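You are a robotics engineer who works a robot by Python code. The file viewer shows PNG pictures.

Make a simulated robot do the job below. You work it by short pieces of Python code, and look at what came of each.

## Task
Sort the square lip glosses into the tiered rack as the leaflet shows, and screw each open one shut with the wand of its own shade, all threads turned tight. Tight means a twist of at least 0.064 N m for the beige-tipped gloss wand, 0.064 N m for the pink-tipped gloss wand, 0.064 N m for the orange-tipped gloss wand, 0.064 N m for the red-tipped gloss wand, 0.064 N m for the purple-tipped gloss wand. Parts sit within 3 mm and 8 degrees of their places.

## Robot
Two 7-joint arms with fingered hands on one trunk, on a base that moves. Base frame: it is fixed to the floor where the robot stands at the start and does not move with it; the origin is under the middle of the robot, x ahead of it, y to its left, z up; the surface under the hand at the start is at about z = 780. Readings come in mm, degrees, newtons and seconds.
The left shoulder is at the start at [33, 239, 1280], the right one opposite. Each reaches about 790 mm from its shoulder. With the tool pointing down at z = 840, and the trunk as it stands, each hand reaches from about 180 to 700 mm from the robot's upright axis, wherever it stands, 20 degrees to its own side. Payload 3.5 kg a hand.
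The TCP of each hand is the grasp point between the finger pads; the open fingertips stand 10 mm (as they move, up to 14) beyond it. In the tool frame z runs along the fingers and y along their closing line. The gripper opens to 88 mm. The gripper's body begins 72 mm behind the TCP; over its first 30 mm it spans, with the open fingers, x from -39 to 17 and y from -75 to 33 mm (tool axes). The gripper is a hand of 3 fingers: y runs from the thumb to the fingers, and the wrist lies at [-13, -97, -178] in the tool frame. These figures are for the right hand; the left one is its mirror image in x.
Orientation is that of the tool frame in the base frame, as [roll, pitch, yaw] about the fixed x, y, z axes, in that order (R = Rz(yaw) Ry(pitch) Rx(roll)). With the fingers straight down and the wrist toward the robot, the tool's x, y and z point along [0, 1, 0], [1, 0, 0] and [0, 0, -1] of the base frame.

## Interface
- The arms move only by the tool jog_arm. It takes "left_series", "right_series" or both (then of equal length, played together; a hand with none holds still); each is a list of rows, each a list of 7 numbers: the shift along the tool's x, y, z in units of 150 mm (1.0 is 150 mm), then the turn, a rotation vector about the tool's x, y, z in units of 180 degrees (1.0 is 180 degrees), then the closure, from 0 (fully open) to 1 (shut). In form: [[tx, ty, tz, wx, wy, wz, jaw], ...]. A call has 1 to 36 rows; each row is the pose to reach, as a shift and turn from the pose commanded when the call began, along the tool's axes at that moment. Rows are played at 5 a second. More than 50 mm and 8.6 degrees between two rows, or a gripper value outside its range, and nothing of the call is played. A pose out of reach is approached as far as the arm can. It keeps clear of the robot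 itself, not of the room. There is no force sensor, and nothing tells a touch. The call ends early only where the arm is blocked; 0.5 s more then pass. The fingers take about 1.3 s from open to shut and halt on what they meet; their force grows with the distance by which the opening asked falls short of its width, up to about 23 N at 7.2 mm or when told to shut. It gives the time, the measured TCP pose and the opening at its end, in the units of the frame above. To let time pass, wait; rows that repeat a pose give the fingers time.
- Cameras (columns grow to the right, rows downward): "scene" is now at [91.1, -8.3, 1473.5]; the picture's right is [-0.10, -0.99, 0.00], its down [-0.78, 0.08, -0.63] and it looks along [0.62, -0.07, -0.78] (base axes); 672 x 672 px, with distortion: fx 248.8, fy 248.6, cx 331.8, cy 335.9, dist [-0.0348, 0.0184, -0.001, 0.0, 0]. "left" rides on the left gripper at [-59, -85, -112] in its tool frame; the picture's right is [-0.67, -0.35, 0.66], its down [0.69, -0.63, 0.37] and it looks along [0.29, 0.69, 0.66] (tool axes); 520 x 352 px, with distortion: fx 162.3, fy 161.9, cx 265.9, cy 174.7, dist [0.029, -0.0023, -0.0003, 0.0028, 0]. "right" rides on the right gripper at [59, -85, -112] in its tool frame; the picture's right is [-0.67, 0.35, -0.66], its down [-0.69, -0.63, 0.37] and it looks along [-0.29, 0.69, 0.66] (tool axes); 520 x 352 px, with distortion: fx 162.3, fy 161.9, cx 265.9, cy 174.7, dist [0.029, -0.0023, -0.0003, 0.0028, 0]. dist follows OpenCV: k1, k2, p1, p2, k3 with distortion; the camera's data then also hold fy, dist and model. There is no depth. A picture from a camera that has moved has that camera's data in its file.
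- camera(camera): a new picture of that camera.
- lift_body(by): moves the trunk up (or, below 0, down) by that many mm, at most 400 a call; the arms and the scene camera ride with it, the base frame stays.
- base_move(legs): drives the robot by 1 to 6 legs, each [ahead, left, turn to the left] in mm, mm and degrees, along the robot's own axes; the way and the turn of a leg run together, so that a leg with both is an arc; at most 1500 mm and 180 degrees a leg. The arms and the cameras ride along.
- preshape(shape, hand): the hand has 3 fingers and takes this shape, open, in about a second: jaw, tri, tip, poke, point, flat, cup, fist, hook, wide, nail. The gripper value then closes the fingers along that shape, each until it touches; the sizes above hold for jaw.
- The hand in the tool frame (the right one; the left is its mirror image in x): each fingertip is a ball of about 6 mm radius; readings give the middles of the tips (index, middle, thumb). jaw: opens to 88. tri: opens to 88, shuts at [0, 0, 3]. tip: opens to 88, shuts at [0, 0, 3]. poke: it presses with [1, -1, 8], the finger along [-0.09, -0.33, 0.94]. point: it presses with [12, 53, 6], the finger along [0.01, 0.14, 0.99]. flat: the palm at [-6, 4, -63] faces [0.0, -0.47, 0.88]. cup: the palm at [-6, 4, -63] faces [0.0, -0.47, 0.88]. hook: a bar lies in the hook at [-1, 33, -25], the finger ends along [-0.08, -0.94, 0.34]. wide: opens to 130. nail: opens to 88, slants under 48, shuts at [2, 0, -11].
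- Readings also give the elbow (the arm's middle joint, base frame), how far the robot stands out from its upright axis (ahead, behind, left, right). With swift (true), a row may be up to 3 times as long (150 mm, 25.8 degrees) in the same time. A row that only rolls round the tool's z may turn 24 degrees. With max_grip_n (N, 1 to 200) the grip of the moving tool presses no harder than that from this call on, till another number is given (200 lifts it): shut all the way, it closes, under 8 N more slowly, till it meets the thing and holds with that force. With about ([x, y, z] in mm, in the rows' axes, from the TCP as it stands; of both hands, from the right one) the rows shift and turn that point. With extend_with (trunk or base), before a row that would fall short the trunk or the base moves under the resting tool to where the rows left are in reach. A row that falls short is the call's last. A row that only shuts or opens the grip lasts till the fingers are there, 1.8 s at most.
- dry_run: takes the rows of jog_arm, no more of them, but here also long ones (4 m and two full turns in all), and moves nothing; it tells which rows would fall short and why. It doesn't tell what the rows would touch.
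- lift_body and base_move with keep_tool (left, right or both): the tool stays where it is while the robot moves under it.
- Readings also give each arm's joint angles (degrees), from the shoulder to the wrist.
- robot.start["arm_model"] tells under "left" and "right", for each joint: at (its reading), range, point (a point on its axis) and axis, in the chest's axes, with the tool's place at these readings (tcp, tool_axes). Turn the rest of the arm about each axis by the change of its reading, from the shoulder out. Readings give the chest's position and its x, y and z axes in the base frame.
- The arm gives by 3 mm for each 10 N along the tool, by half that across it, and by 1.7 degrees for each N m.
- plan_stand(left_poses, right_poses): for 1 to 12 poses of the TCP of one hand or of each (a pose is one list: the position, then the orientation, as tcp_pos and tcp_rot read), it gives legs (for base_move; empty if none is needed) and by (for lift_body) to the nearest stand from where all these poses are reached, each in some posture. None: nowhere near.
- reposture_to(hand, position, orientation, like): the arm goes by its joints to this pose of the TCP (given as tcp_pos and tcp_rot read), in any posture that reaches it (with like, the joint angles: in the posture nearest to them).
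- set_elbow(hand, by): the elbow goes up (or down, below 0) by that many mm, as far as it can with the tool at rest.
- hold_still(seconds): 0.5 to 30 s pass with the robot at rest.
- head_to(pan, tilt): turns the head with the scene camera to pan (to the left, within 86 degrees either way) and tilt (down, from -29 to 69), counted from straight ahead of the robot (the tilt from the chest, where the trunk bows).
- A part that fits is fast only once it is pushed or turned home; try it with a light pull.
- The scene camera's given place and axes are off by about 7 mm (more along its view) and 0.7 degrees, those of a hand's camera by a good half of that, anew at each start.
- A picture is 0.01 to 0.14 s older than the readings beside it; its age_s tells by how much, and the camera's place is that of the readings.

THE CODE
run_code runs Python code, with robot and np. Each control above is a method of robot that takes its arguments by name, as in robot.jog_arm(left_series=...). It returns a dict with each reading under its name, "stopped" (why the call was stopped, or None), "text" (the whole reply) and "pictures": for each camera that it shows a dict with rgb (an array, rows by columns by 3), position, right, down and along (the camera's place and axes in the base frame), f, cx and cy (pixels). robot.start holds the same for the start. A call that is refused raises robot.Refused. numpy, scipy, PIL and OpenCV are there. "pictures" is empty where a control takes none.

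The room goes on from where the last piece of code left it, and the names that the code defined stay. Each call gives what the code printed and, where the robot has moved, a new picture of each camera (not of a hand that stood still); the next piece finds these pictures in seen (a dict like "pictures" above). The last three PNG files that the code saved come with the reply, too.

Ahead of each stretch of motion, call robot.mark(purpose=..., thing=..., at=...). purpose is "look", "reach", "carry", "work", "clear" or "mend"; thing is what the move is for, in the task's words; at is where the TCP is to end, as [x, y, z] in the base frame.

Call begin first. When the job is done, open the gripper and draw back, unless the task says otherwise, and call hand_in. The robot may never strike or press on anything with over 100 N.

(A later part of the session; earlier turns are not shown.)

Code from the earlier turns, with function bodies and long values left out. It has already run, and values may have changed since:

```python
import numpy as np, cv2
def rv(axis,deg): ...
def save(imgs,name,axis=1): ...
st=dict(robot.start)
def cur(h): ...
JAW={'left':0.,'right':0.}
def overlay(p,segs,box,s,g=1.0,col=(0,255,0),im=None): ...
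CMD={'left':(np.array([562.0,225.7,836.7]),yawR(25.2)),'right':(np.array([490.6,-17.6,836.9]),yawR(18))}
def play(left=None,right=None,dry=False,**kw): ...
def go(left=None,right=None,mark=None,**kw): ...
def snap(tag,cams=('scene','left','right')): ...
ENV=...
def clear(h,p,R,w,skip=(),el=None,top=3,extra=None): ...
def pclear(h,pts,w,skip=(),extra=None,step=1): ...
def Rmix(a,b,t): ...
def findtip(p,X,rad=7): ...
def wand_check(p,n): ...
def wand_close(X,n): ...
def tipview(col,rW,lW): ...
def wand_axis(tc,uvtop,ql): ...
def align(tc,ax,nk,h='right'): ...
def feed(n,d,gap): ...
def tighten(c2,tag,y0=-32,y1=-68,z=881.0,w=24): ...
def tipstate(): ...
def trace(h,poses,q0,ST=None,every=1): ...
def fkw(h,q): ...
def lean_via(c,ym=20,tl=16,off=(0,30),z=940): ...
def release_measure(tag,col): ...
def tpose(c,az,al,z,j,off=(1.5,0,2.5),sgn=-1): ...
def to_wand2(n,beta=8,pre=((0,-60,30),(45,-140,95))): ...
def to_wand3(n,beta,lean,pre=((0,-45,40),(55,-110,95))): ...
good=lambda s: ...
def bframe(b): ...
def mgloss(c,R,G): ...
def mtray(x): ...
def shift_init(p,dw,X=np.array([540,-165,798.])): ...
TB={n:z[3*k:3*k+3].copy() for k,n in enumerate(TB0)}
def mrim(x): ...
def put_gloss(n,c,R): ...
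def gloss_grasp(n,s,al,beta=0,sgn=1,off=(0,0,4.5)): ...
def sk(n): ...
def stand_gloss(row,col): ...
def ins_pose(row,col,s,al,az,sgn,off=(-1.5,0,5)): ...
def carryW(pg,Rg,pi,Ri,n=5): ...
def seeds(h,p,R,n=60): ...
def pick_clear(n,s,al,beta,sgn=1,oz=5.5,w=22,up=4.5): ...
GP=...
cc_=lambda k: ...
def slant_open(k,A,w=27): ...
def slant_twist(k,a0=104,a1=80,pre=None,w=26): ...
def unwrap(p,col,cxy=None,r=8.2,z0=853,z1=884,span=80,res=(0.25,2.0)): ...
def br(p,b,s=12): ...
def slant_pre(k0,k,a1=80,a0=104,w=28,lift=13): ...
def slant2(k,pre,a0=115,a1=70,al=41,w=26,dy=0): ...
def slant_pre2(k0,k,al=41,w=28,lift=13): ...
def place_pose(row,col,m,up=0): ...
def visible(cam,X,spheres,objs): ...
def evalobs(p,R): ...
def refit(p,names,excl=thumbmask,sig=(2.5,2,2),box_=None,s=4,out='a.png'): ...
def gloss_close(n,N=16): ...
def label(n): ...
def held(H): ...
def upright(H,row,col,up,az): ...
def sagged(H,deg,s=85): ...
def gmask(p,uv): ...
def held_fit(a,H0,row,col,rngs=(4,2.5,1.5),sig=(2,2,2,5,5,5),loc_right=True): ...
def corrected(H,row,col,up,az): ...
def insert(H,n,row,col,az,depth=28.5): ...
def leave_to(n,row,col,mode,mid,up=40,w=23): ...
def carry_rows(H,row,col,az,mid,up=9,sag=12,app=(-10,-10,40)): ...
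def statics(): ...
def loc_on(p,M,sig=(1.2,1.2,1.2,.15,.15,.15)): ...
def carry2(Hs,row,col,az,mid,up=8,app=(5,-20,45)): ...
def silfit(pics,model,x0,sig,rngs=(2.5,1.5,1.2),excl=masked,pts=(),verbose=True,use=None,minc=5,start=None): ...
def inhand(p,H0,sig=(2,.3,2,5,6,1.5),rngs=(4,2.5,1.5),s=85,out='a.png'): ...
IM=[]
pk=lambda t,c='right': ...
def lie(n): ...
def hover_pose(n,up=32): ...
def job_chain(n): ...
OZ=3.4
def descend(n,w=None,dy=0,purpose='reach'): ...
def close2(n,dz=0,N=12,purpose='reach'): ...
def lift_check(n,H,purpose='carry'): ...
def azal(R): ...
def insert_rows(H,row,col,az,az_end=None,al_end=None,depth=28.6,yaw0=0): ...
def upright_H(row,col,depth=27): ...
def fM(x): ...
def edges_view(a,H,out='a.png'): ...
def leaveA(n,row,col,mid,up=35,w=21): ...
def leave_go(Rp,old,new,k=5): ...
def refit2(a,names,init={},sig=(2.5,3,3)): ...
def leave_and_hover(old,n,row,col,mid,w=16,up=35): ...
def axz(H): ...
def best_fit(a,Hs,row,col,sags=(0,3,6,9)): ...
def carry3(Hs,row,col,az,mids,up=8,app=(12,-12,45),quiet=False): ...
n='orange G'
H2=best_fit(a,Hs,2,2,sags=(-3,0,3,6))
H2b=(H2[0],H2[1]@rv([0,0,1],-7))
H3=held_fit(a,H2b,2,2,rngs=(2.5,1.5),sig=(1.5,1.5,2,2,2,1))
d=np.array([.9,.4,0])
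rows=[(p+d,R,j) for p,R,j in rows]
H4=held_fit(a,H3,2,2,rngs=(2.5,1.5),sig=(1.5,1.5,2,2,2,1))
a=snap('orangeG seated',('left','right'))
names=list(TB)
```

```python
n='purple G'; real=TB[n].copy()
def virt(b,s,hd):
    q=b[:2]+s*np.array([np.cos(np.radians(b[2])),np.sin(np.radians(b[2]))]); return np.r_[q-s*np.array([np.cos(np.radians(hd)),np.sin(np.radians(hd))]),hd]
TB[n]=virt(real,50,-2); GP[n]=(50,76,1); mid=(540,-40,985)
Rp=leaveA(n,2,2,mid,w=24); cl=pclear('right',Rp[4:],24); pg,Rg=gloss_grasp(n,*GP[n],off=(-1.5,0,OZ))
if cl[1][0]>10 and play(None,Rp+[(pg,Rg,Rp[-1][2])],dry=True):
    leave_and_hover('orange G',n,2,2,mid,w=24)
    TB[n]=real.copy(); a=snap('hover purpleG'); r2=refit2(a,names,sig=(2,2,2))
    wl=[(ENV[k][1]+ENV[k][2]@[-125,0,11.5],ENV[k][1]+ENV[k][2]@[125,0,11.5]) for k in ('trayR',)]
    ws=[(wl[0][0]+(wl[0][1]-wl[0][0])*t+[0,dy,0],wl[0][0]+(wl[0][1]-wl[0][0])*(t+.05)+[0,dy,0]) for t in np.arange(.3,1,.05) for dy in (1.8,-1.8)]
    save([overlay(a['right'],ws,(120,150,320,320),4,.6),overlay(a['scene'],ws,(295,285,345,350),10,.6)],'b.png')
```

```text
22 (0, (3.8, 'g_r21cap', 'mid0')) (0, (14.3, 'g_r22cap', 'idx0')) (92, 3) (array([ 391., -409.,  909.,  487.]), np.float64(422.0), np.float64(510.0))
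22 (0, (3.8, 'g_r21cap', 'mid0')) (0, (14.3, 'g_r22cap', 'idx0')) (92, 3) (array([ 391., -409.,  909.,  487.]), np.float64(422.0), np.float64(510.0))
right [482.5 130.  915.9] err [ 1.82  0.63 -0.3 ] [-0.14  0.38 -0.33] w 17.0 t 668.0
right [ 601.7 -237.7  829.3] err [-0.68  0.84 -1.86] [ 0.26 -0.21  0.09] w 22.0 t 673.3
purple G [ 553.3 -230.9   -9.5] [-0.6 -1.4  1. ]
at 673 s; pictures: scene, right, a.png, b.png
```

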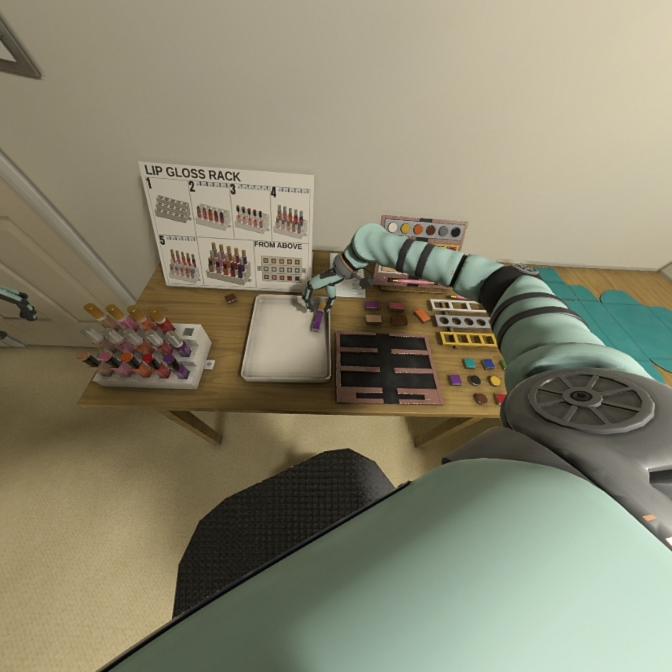

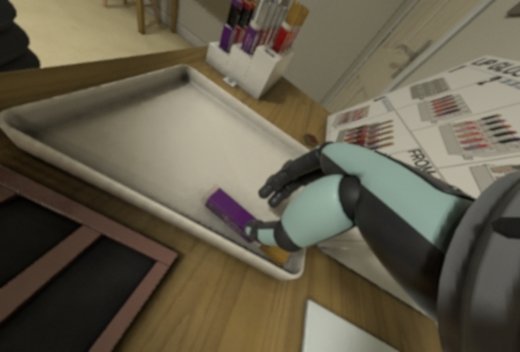

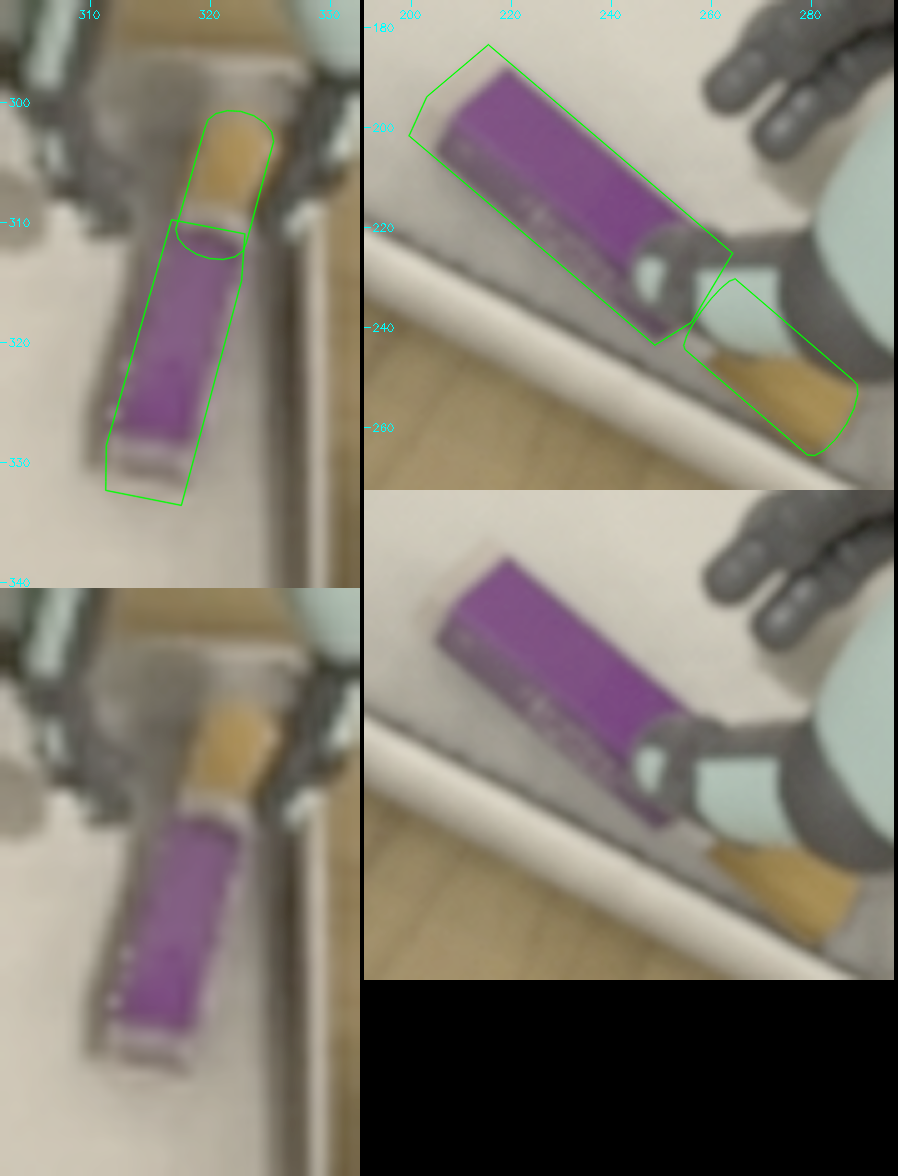

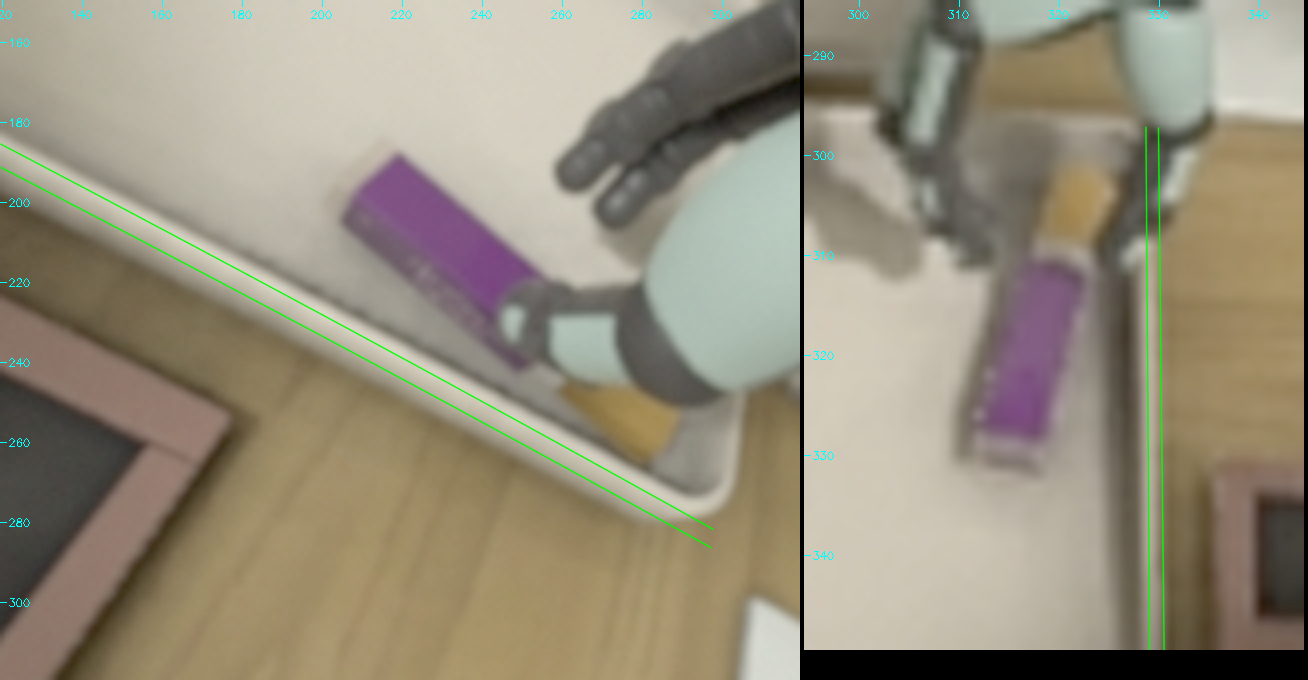

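```python
real=(real+r2[n])/2; TB[n]=real.copy(); put_gloss(n,*lie(n)); o=ENV['trayR']; ENV['trayR']=(o[0],o[1]+[0,1.7,0],o[2],o[3])
TB[n]=virt(real,46,-2); pg,Rg=gloss_grasp(n,46,76,1,off=(-1.5,0,OZ)); TB[n]=real.copy(); j=JAW['right']
print(st['right_fingertips'],clear('right',pg+[0,2,5],Rg,24,top=3))
e=np.array([-.4,.5,-.6])
rows=[(pg-e+[dx,dy,u],Rg,j) for dx,dy,u in ((3,1,30),(1.5,2,22),(0,2,13),(0,2,8),(0,2.3,5.5),(0,4.5,4.5),(0,8,4),(0,12,4),(0,16,4),(0,16,4))]
go(right=rows,mark=('work',label(n)+' (slide it off the tray wall)'))
a=snap('purpleG pushed'); print(st['right_fingertips'])
r2=refit2(a,names,{n:virt(real+[0,12,0],46,-3)},sig=(3,4,5))
```

```text
[[5.2, 19.1, 2.9], [-8.9, 17.7, 3.5], [0.0, -18.1, 2.2]] [(1.4, 'g_purple G', 'th0'), (2.2, 'trayR', 'th0'), (7.0, 'trayfloor', 'mid0')]
right [ 598.2 -222.2  800.1] err [-0.42  0.46 -0.66] [ 0.26 -0.11  0.09] w 22.1 t 675.5
[[5.2, 19.1, 2.9], [-8.9, 17.7, 3.5], [0.0, -18.1, 2.2]]
purple G [ 553.  -218.    -8.4] [ 0.   5.7 -5.4]
at 676 s; pictures: scene, right, a.png
```

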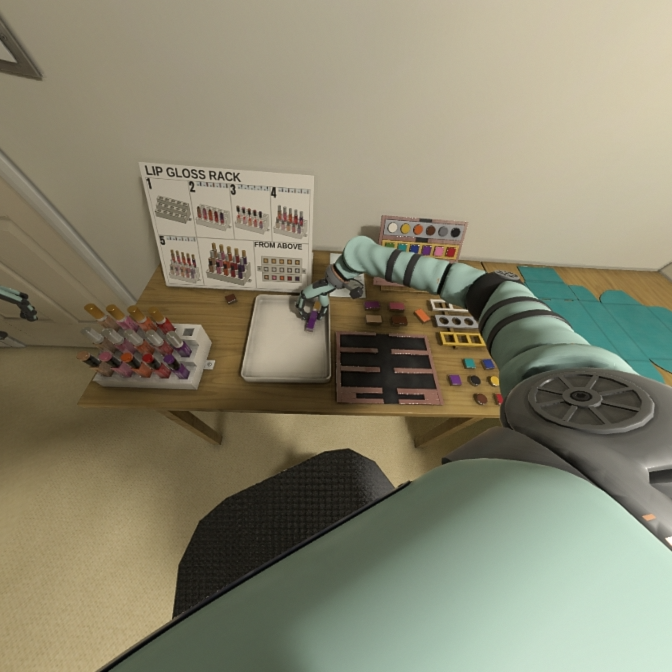

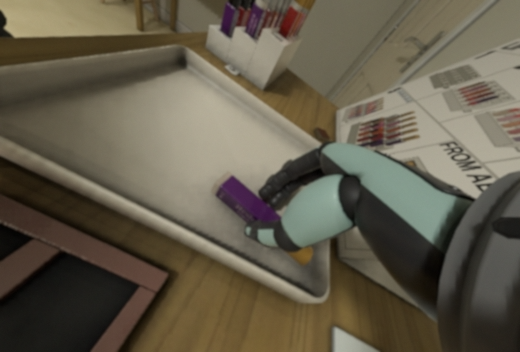

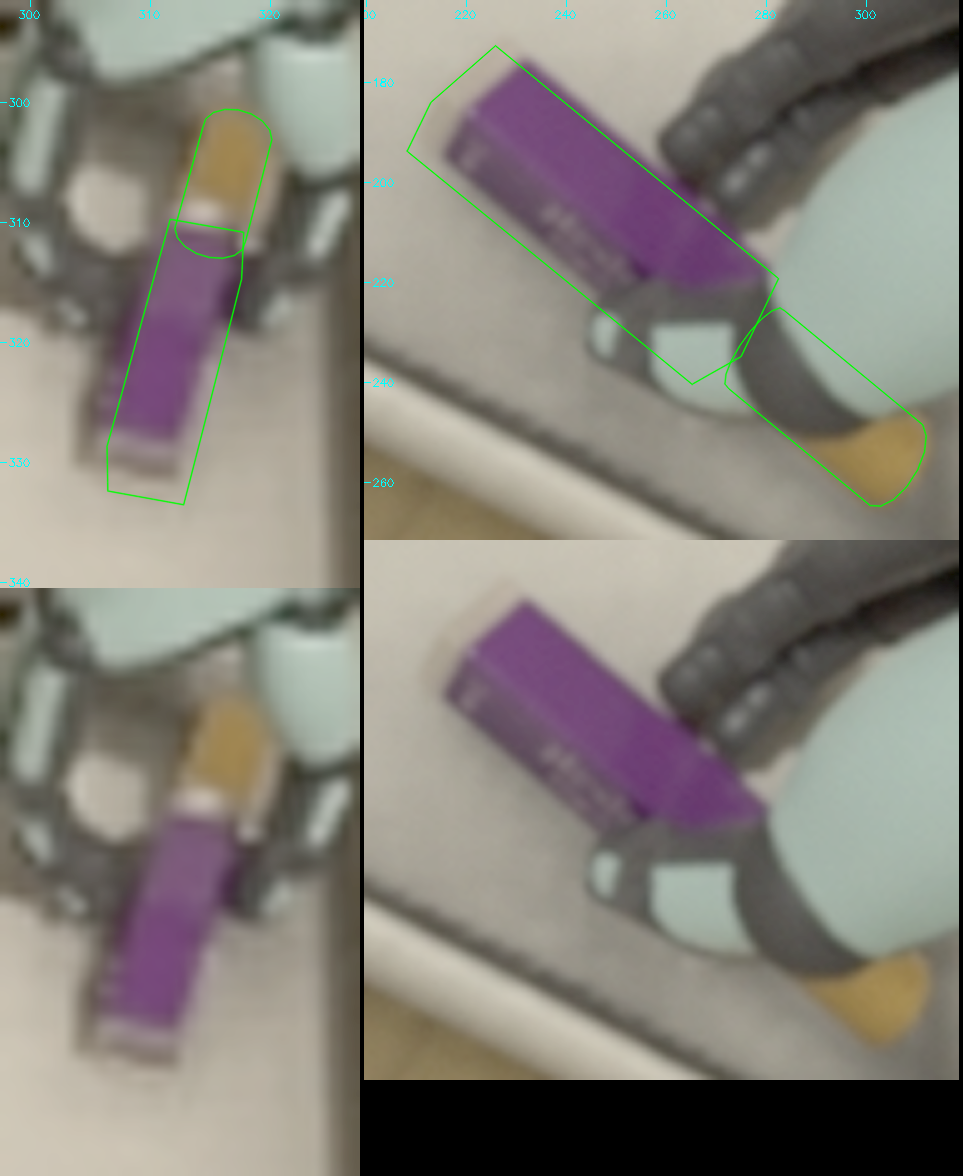

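```python
r2=refit2(a,names,{n:(553.8,-215.5,-10.5)},sig=(2,2,2)); TB.update(r2); put_gloss(n,*lie(n))
for be in (3,6):
    pg,Rg=gloss_grasp(n,85,76,be,off=(-1.5,0,OZ)); print(be,pg.round(1),clear('right',pg,Rg,24,top=4))
GP[n]=(85,76,5); pg,Rg=gloss_grasp(n,*GP[n],off=(-1.5,0,OZ)); p0,R0=CMD['right']; j=JAW['right']
pa,Ra=gloss_grasp(n,48,76,2,off=(-1.5,0,OZ)); pb,Rb_=gloss_grasp(n,66,76,4,off=(-1.5,0,OZ)); pc,_=gloss_grasp(n,80,76,5,off=(-1.5,0,OZ))
Rp=[(pa+[0,0,5],Rmix(R0,Rg,.3),j),((pa+pb)/2+[0,0,5.5],Rmix(R0,Rg,.6),j),(pb+[0,0,5],Rmix(R0,Rg,.85),j),(pc+[0,0,3],Rg,j),(pg+[0,0,.8],Rg,j),(pg,Rg,j)]
print([clear('right',p,R,24,top=1)[0] for p,R,_ in Rp])
```

```text
purple G [ 553.  -214.8  -10.4] [-0.8  0.7  0.1]
3 [ 636.  -230.2  796.2] [(2.6, 'trayfloor', 'mid0'), (3.6, 'trayR', 'th0'), (3.7, 'g_purple Gcap', 'mid0'), (5.5, 'trayB', 'mid1')]
6 [ 635.9 -230.4  796.1] [(2.6, 'trayR', 'th1'), (2.9, 'trayfloor', 'th0'), (3.7, 'g_purple Gcap', 'mid0'), (6.2, 'trayB', 'mid1')]
[(2.7, 'g_purple G', 'idx0'), (2.9, 'g_purple G', 'idx0'), (3.1, 'g_purple G', 'idx0'), (3.9, 'g_purple Gcap', 'mid0'), (3.2, 'trayR', 'th0'), (2.9, 'trayR', 'th0')]
at 676 s; pictures: a.png
```

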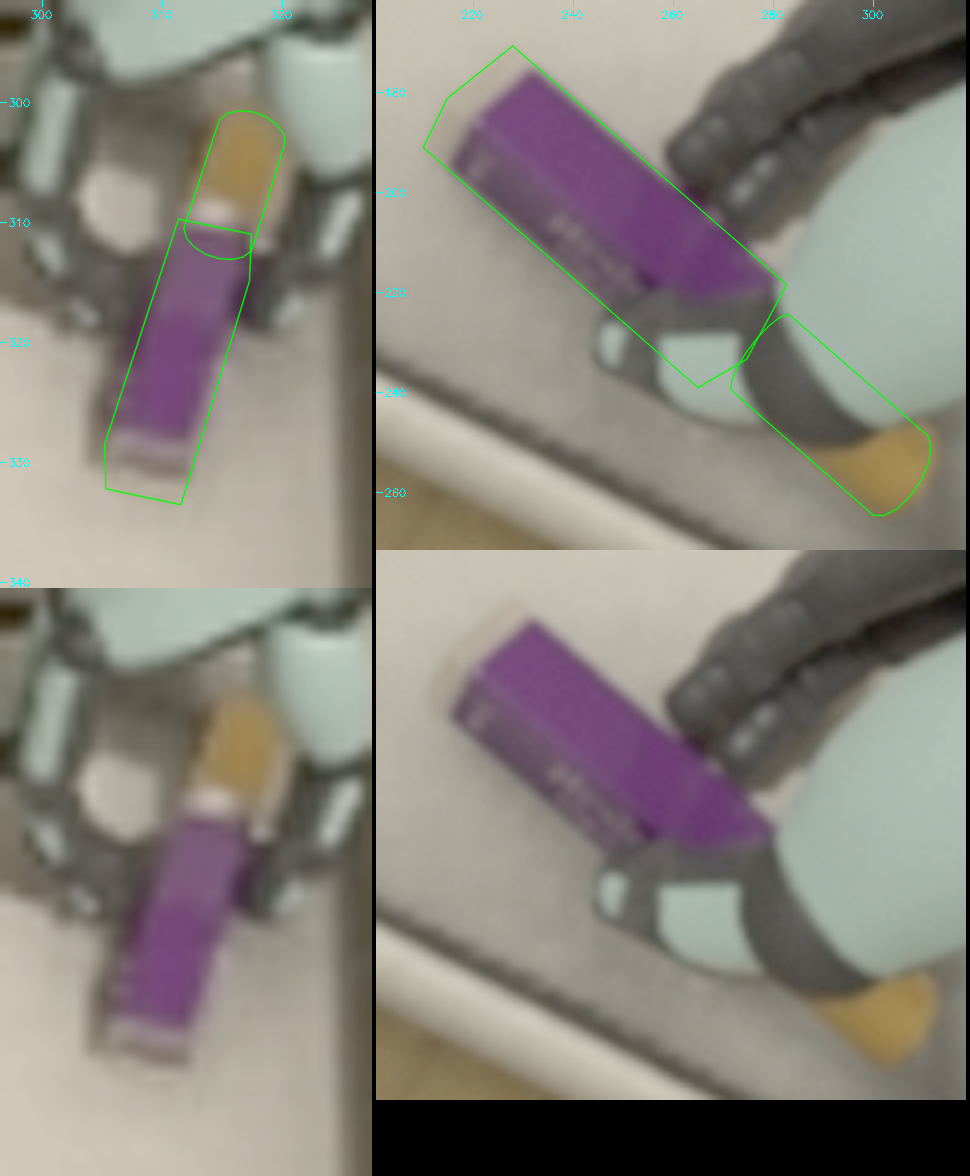

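```python
Rp=[(p+[0,.7,0],R,j_) for p,R,j_ in Rp]
go(right=Rp,mark=('reach',label(n),pg)); T,R=cur('right'); print((T-pg).round(1),st['right_fingertips'])
a=snap('purpleG down',('right',)); r_=refit(a['right'],[n],excl=gmask,sig=(2,2,2))
```

```text
right [ 635.8 -228.3  796.7] err [-0.15  1.34  0.55] [ 0.07  0.14 -0.07] w 22.5 t 676.9
[-0.1  2.   0.6] [[5.2, 19.1, 2.9], [-8.9, 17.7, 3.5], [1.0, -18.3, 3.4]]
purple G [-0.6 -1.   0.3]
at 677 s; pictures: scene, right, a.png
```

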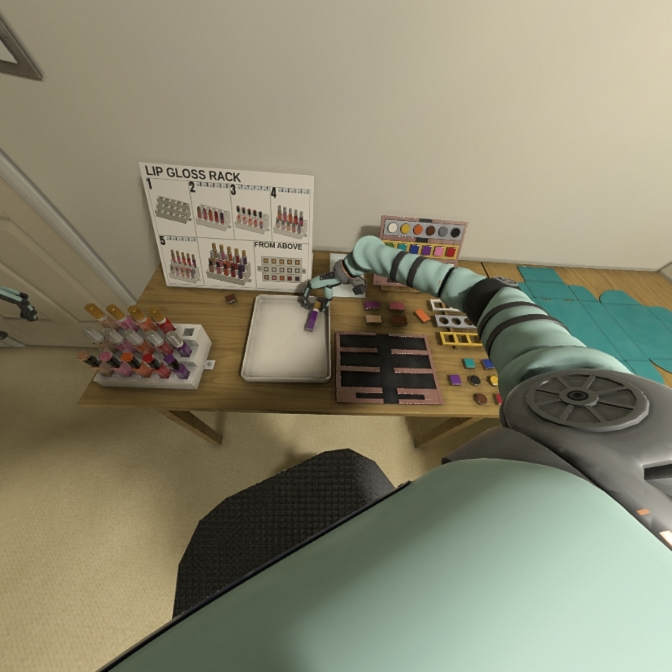

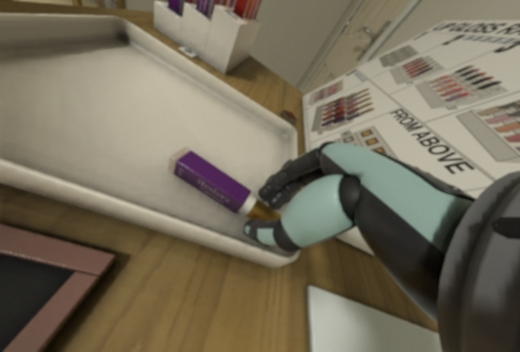

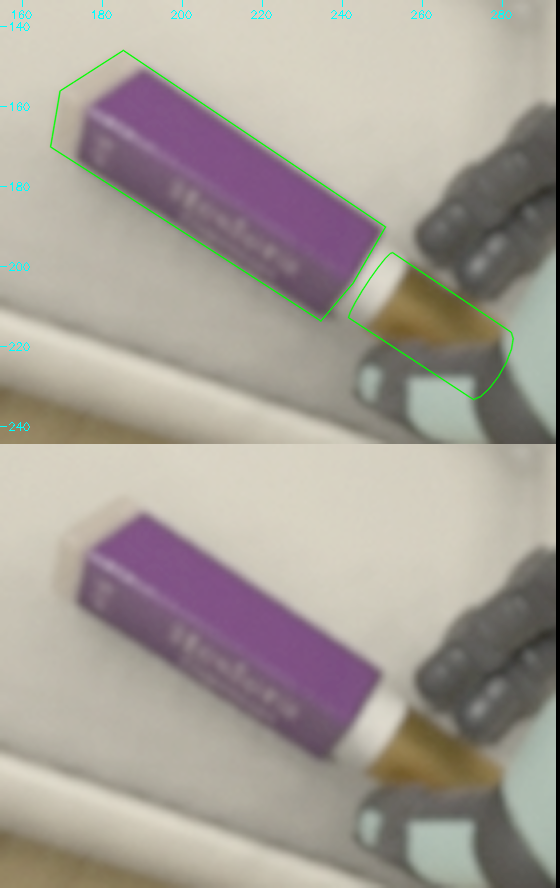

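```python
TB.update(r_); p0,R0=CMD['right']; q=p0+[0,-1,-.7]
go(right=[(q,R0,JAW['right']),(q,R0,1.)],mark=('reach',label(n)),max_grip_n=12); print(st['right_fingertips'])
T,R=cur('right'); c,Rb=lie(n); Hk=(R.T@(c-T),R.T@Rb); print('kinematic axis z',axz(Hk))
p=snap(n+' closed',('right',))['right']; IM.clear(); H=inhand(p,Hk,sig=(1.5,.3,2,2,2,2.5),rngs=(3,2,1.5))
if min(axz(H),axz(Hk))<4.5:
    H1=lift_check(n,H if axz(H)<4.5 else Hk); print(st['right_fingertips'])
```

```text
right [ 636.4 -228.1  795.1] err [ 0.45  2.54 -0.35] [-0.03  0.16  0.06] w 12.5 t 678.4
[[4.8, 12.8, 2.9], [-9.0, 11.6, 2.6], [0.6, -13.0, 1.9]]
kinematic axis z 1.9287569116046221
purple G closed grip point in tool [-2.  -0.5  3.6] axis z at x=-2: 3.6 alpha 76.9 turn [-2.   1.  -0.6] tips 25.2
right [ 635.6 -229.9  819.5] err [-0.35  0.74 -0.95] [-0.03  0.16  0.06] w 12.6 t 679.8
purple G up grip point in tool [-1.6 -0.7  2.2] axis z at x=-2: 2.1 alpha 72.3 turn [-4.8 -0.6  0. ] tips 26.0
[[4.8, 12.8, 2.9], [-9.0, 11.6, 2.6], [0.5, -13.8, 2.8]]
at 680 s; pictures: scene, right, a.png
```

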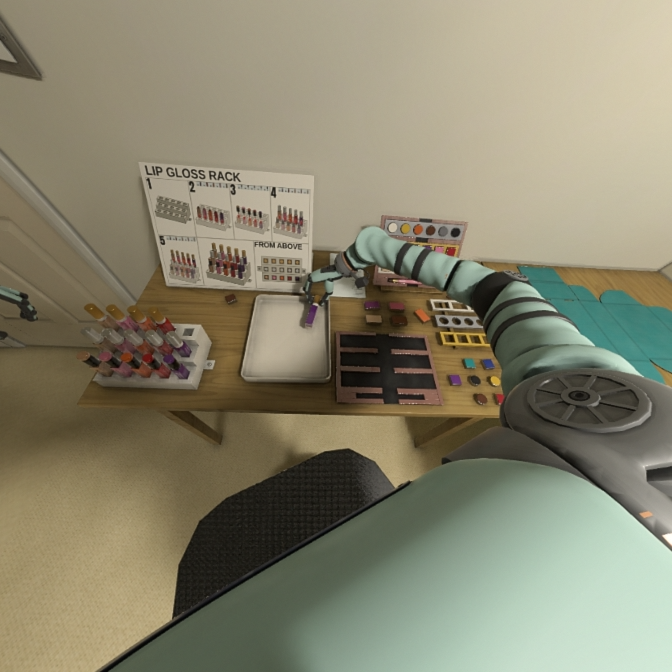

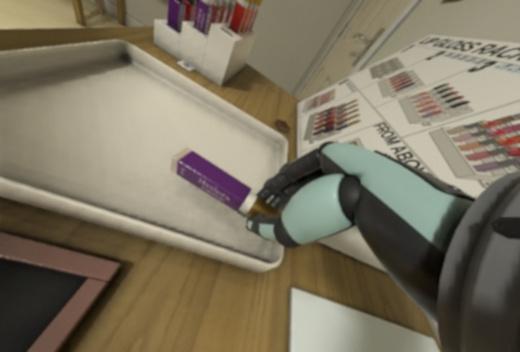

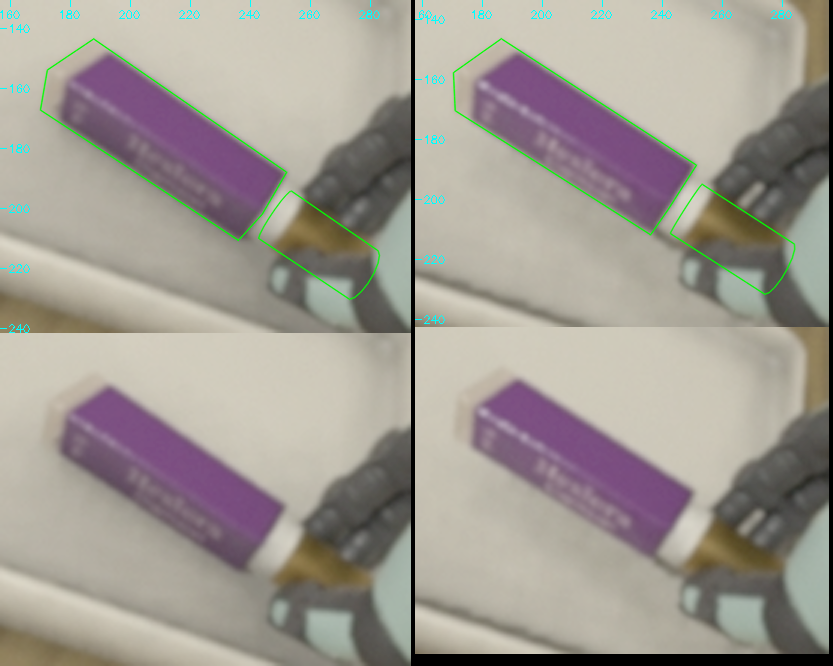

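```python
Hm=((H[0]+H1[0])/2,Rmix(H[1],H1[1],.5)); Hs=sagged(Hm,2); print(azal(upright(Hs,2,4,8,5)[1]))
Rp,okk=carry3(Hs,2,4,5,[(580,-110,945,.58)],app=(8,-22,45)); assert okk and pclear('right',Rp[3:-5],16,extra=held(Hs))[1][0]>10
go(right=Rp,mark=('carry',label(n),upright(Hs,2,4,-28,5)[0]))
a=snap('purpleG over',('left','right')); H2=best_fit(a,Hs,2,4,sags=(-3,0,3,6)); print(st['right_fingertips'],st['right_elbow'])
```

```text
(np.float64(1.5793965270556003), np.float64(72.60174093502754))
22 held (13, (33.4, 'g_r14cap', 'held')) (4, (4.1, 'tier2', 'held')) (169, 20) True
right [485.   51.7 950.2] err [0.91 1.13 0.01] [ 0.02 -0.   -0.04] w 13.2 t 685.3
-3 96 n [21, 76] rms 0.36 foot-hole [-2.47  3.29  8.53] lean [ 1.8 -1.9] yaw 2.8 alpha 74.3
0 96 n [21, 76] rms 0.36 foot-hole [-2.43  3.27  8.57] lean [ 1.7 -2. ] yaw 2.8 alpha 74.3
3 96 n [21, 76] rms 0.37 foot-hole [-2.42  3.29  8.63] lean [ 1.7 -2. ] yaw 2.8 alpha 74.3
6 32 n [10, 49] rms 0.61 foot-hole [11.39  6.23  8.47] lean [-9. -3.] yaw -0.3 alpha 63.5
loc left [-0.28  0.05  0.29  0.02 -0.05  0.1 ] 45 1.11
loc right [ 0.09  0.22 -0.24 -0.    0.01 -0.01] 18 0.63
[-0.02 -0.01  0.06 -0.08 -0.09  1.85] sd [0.43 0.33 0.16 0.37 0.49 1.54] n [21, 75] rms 0.3
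foot-hole [-2.45  3.07  8.58] lean [ 1.7 -1.8] yaw 4.7 alpha 74.3
[[3.5, 12.2, 4.0], [-9.0, 11.6, 2.6], [1.4, -12.8, 1.8]] [451.4, -306.7, 1038.6]
at 685 s; pictures: scene, right, a.png, b.png
```

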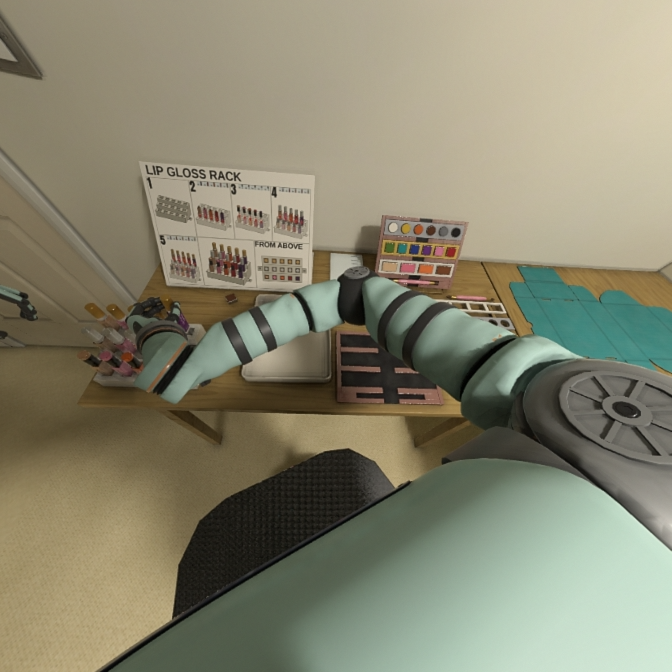

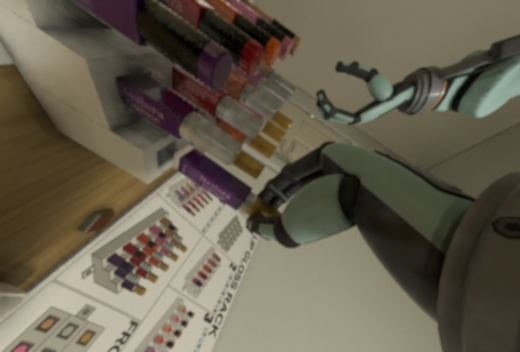

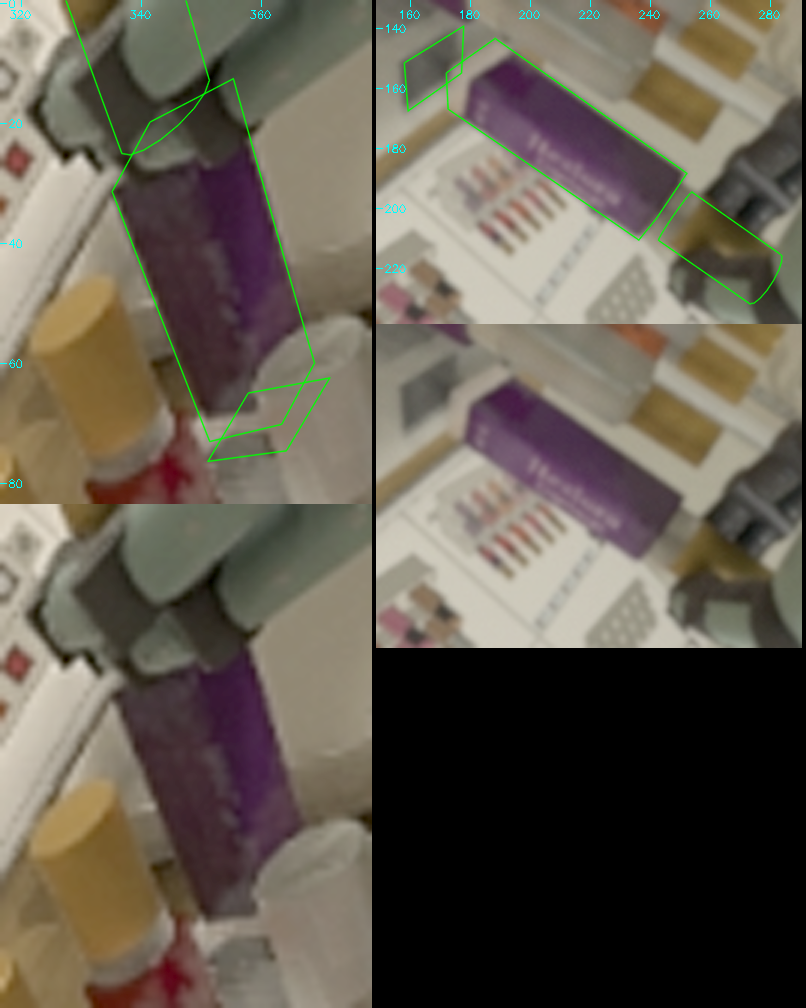

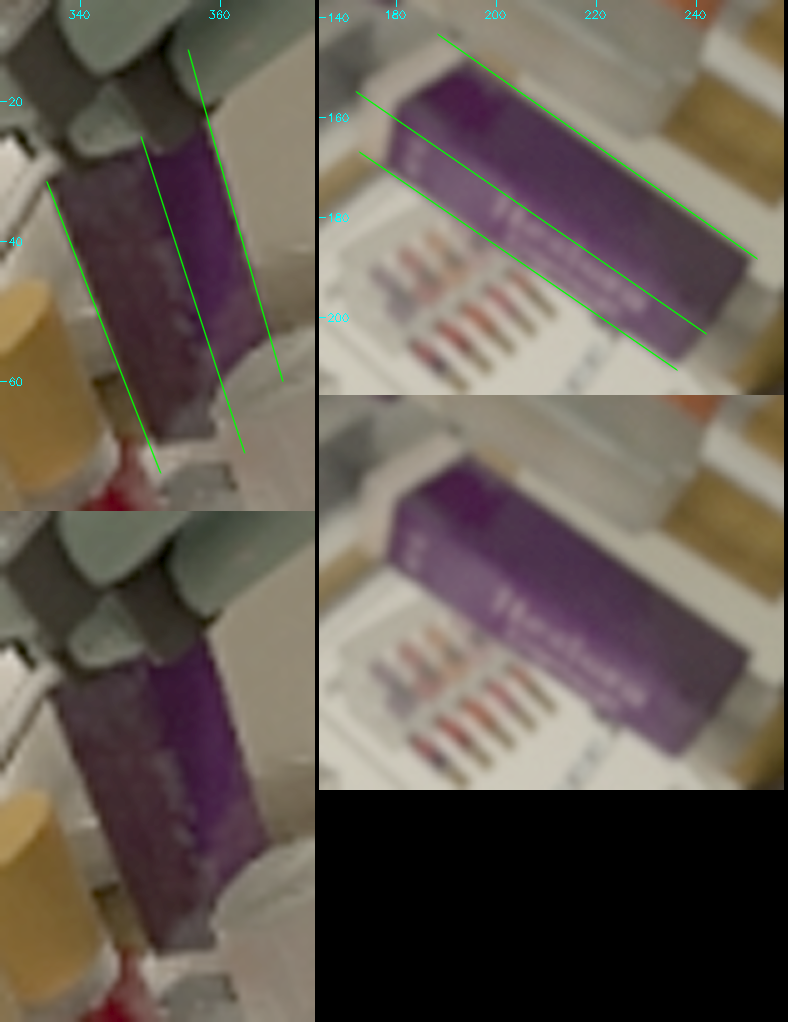

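```python
H2b=(H2[0],H2[1]@rv([0,0,1],-4)); rows=insert_rows(H2b,2,4,5,5,65,27.5); print(rows[0][0]-CMD['right'][0], play(None,rows,dry=True))
go(right=[rows[0],(rows[1][0]-[0,0,.5],rows[1][1],1)],mark=('carry',label(n),rows[-1][0]))
a=snap('purpleG +2.5',('left','right')); H3=held_fit(a,H2b,2,4,rngs=(2.5,1.5),sig=(1.5,1.5,2,2,2,1)); print(st['right_fingertips'], (H3[0]-H2b[0]).round(1))
```

```text
az,alpha [ 0.4 74.3] -> [ 5. 65.] clear (10, (2.5, 'g_r13cap', 'idx1')) open [(1.5, 'g_r13cap', 'idx1'), (2.2, 'g_r23cap', 'mid0')]
[-0.07 -0.41 -3.61] True
right [483.2  50.3 943.6] err [-0.83  0.14 -0.48] [0.04 0.24 0.01] w 12.0 t 685.9
loc left [-0.08 -0.21  0.47  0.06 -0.04  0.12] 40 1.12
loc right [ 0.35 -0.27 -0.66  0.04  0.02  0.  ] 19 0.67
[ 1.15  0.75  0.77 -0.48  0.61  0.62] sd [0.32 0.27 0.15 0.29 0.36 0.92] n [35, 73] rms 0.46
foot-hole [-1.84 -0.93  2.78] lean [0.8 0.5] yaw 0.7 alpha 74.9
[[3.5, 12.2, 4.0], [-9.0, 11.6, 2.6], [1.2, -11.9, 2.4]] [-0.8 -0.   0. ]
at 686 s; pictures: scene, right, a.png
```

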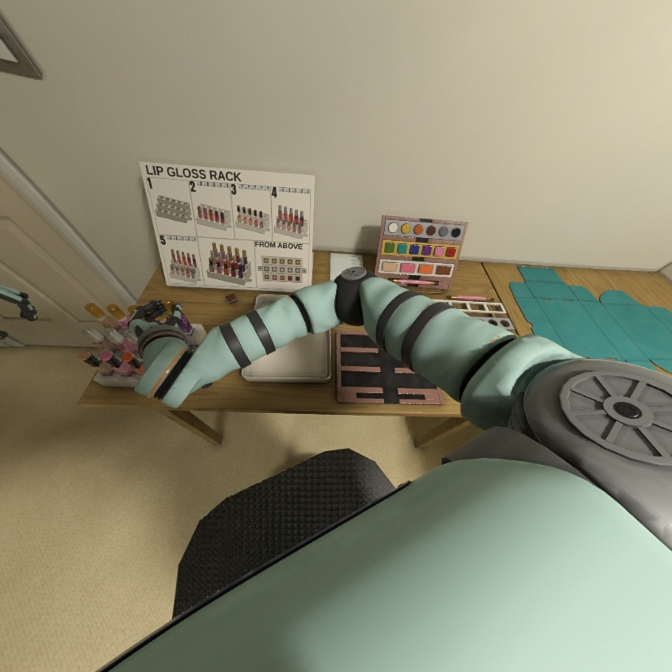

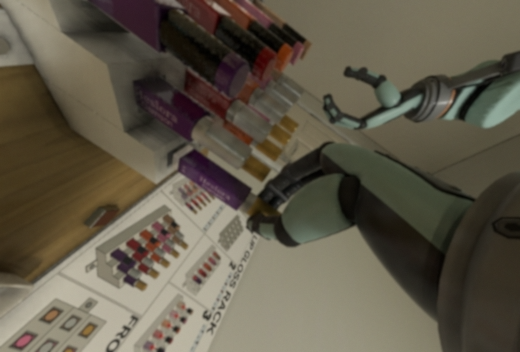

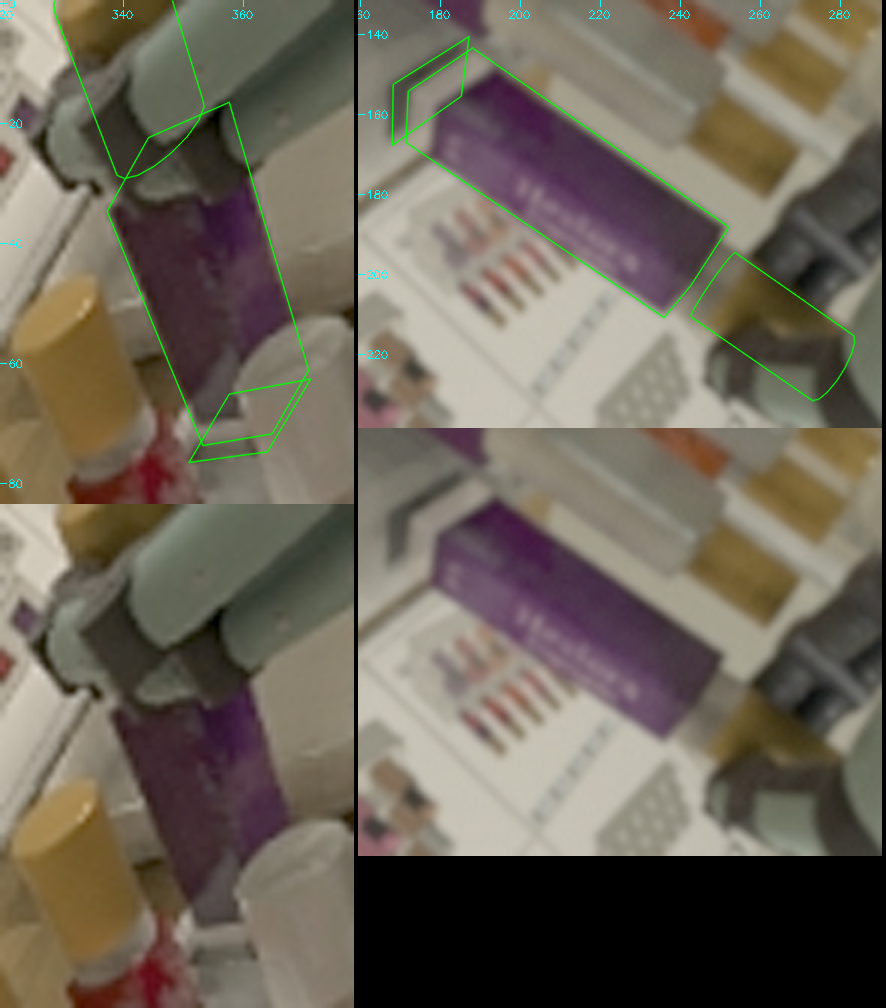

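```python
H3b=(H3[0],H3[1]); rows=insert_rows(H3b,2,4,5,8,63,27.5); d=np.array([-.6,-.3,0]); rows=[(p+d,R,j) for p,R,j in rows]; print(rows[1][0]-CMD['right'][0])
go(right=[(rows[2][0]+[0,0,1.5],rows[2][1],1),(rows[2][0]-[0,0,1],rows[2][1],1),(rows[3][0]-[0,0,.5],rows[3][1],1)],mark=('carry',label(n),rows[-1][0]))
a=snap('purpleG -4',('left','right')); H4=held_fit(a,H3,2,4,rngs=(2.5,1.5),sig=(1.5,1.5,2,2,2,1)); print(st['right_fingertips'], (H4[0]-H3[0]).round(1))
```

```text
az,alpha [-0.2 75.1] -> [ 8. 63.] clear (10, (4.3, 'g_r13cap', 'idx1')) open [(2.7, 'g_r23cap', 'mid0'), (3.2, 'g_r13cap', 'idx1')]
[0.01 0.   0.18]
right [484.3  50.7 937.5] err [0.26 0.54 0.74] [ 0.27  0.17 -0.1 ] w 11.9 t 686.9
loc left [-0.18 -0.06  0.3   0.02 -0.06  0.04] 39 1.16
loc right [ 0.31 -0.34  0.21  0.02  0.03  0.03] 15 1.0
[-1.3   0.74  0.41 -0.64 -0.52  0.23] sd [0.32 0.28 0.43 0.31 0.41 0.97] n [14, 47] rms 0.43
foot-hole [ 0.05  0.21 -2.86] lean [-0.6  0.4] yaw 0.1 alpha 74.4
[[3.5, 12.2, 4.0], [-9.0, 11.6, 2.6], [0.5, -13.1, 2.0]] [-0.3 -0.2 -0.6]
at 687 s; pictures: scene, right, a.png
```

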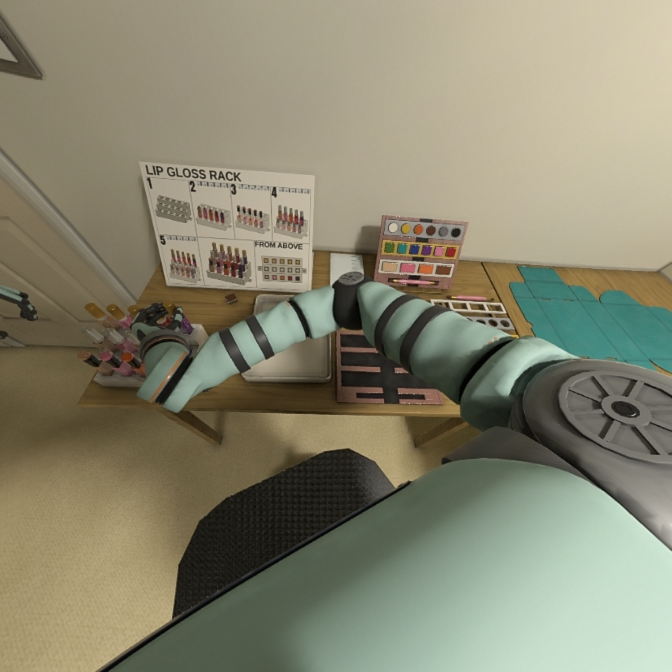

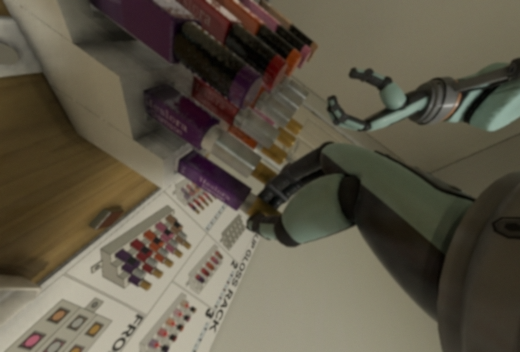

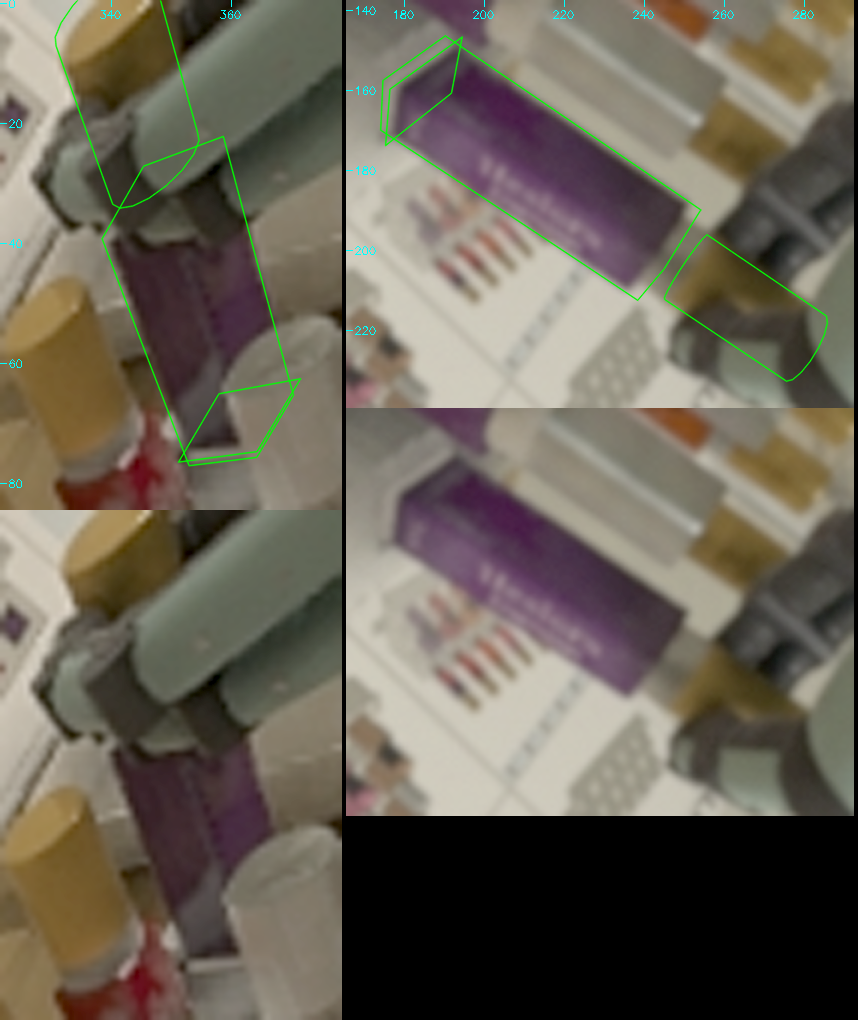

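```python
go(right=rows[4:],mark=('carry',label(n),rows[-1][0]))
a=snap('purpleG seated',('left','right')); H5=held_fit(a,upright_H(2,4),2,4,sig=(1.5,1.5,2,3,3,2)); print(st['right_fingertips'])
```

```text
right [483.1  51.1 914.5] err [-0.51  1.51 -0.07] [ 0.17 -0.02 -0.08] w 11.6 t 688.6
loc left [-0.73  0.25  0.12 -0.   -0.05  0.08] 41 0.93
loc right [ 0.25 -0.42  0.88 -0.14  0.    0.03] 38 0.69
[-0.67  0.58 -1.12 -0.65  0.17  0.62] sd [0.26 0.26 0.27 0.4  0.42 1.87] n [24, 61] rms 0.54
foot-hole [ -0.92  -0.38 -28.11] lean [0.2 0.6] yaw 0.6 alpha 63.3
[[5.5, 12.3, 4.1], [-8.9, 12.0, 4.0], [0.5, -13.1, 2.0]]
at 689 s; pictures: scene, right, a.png
```

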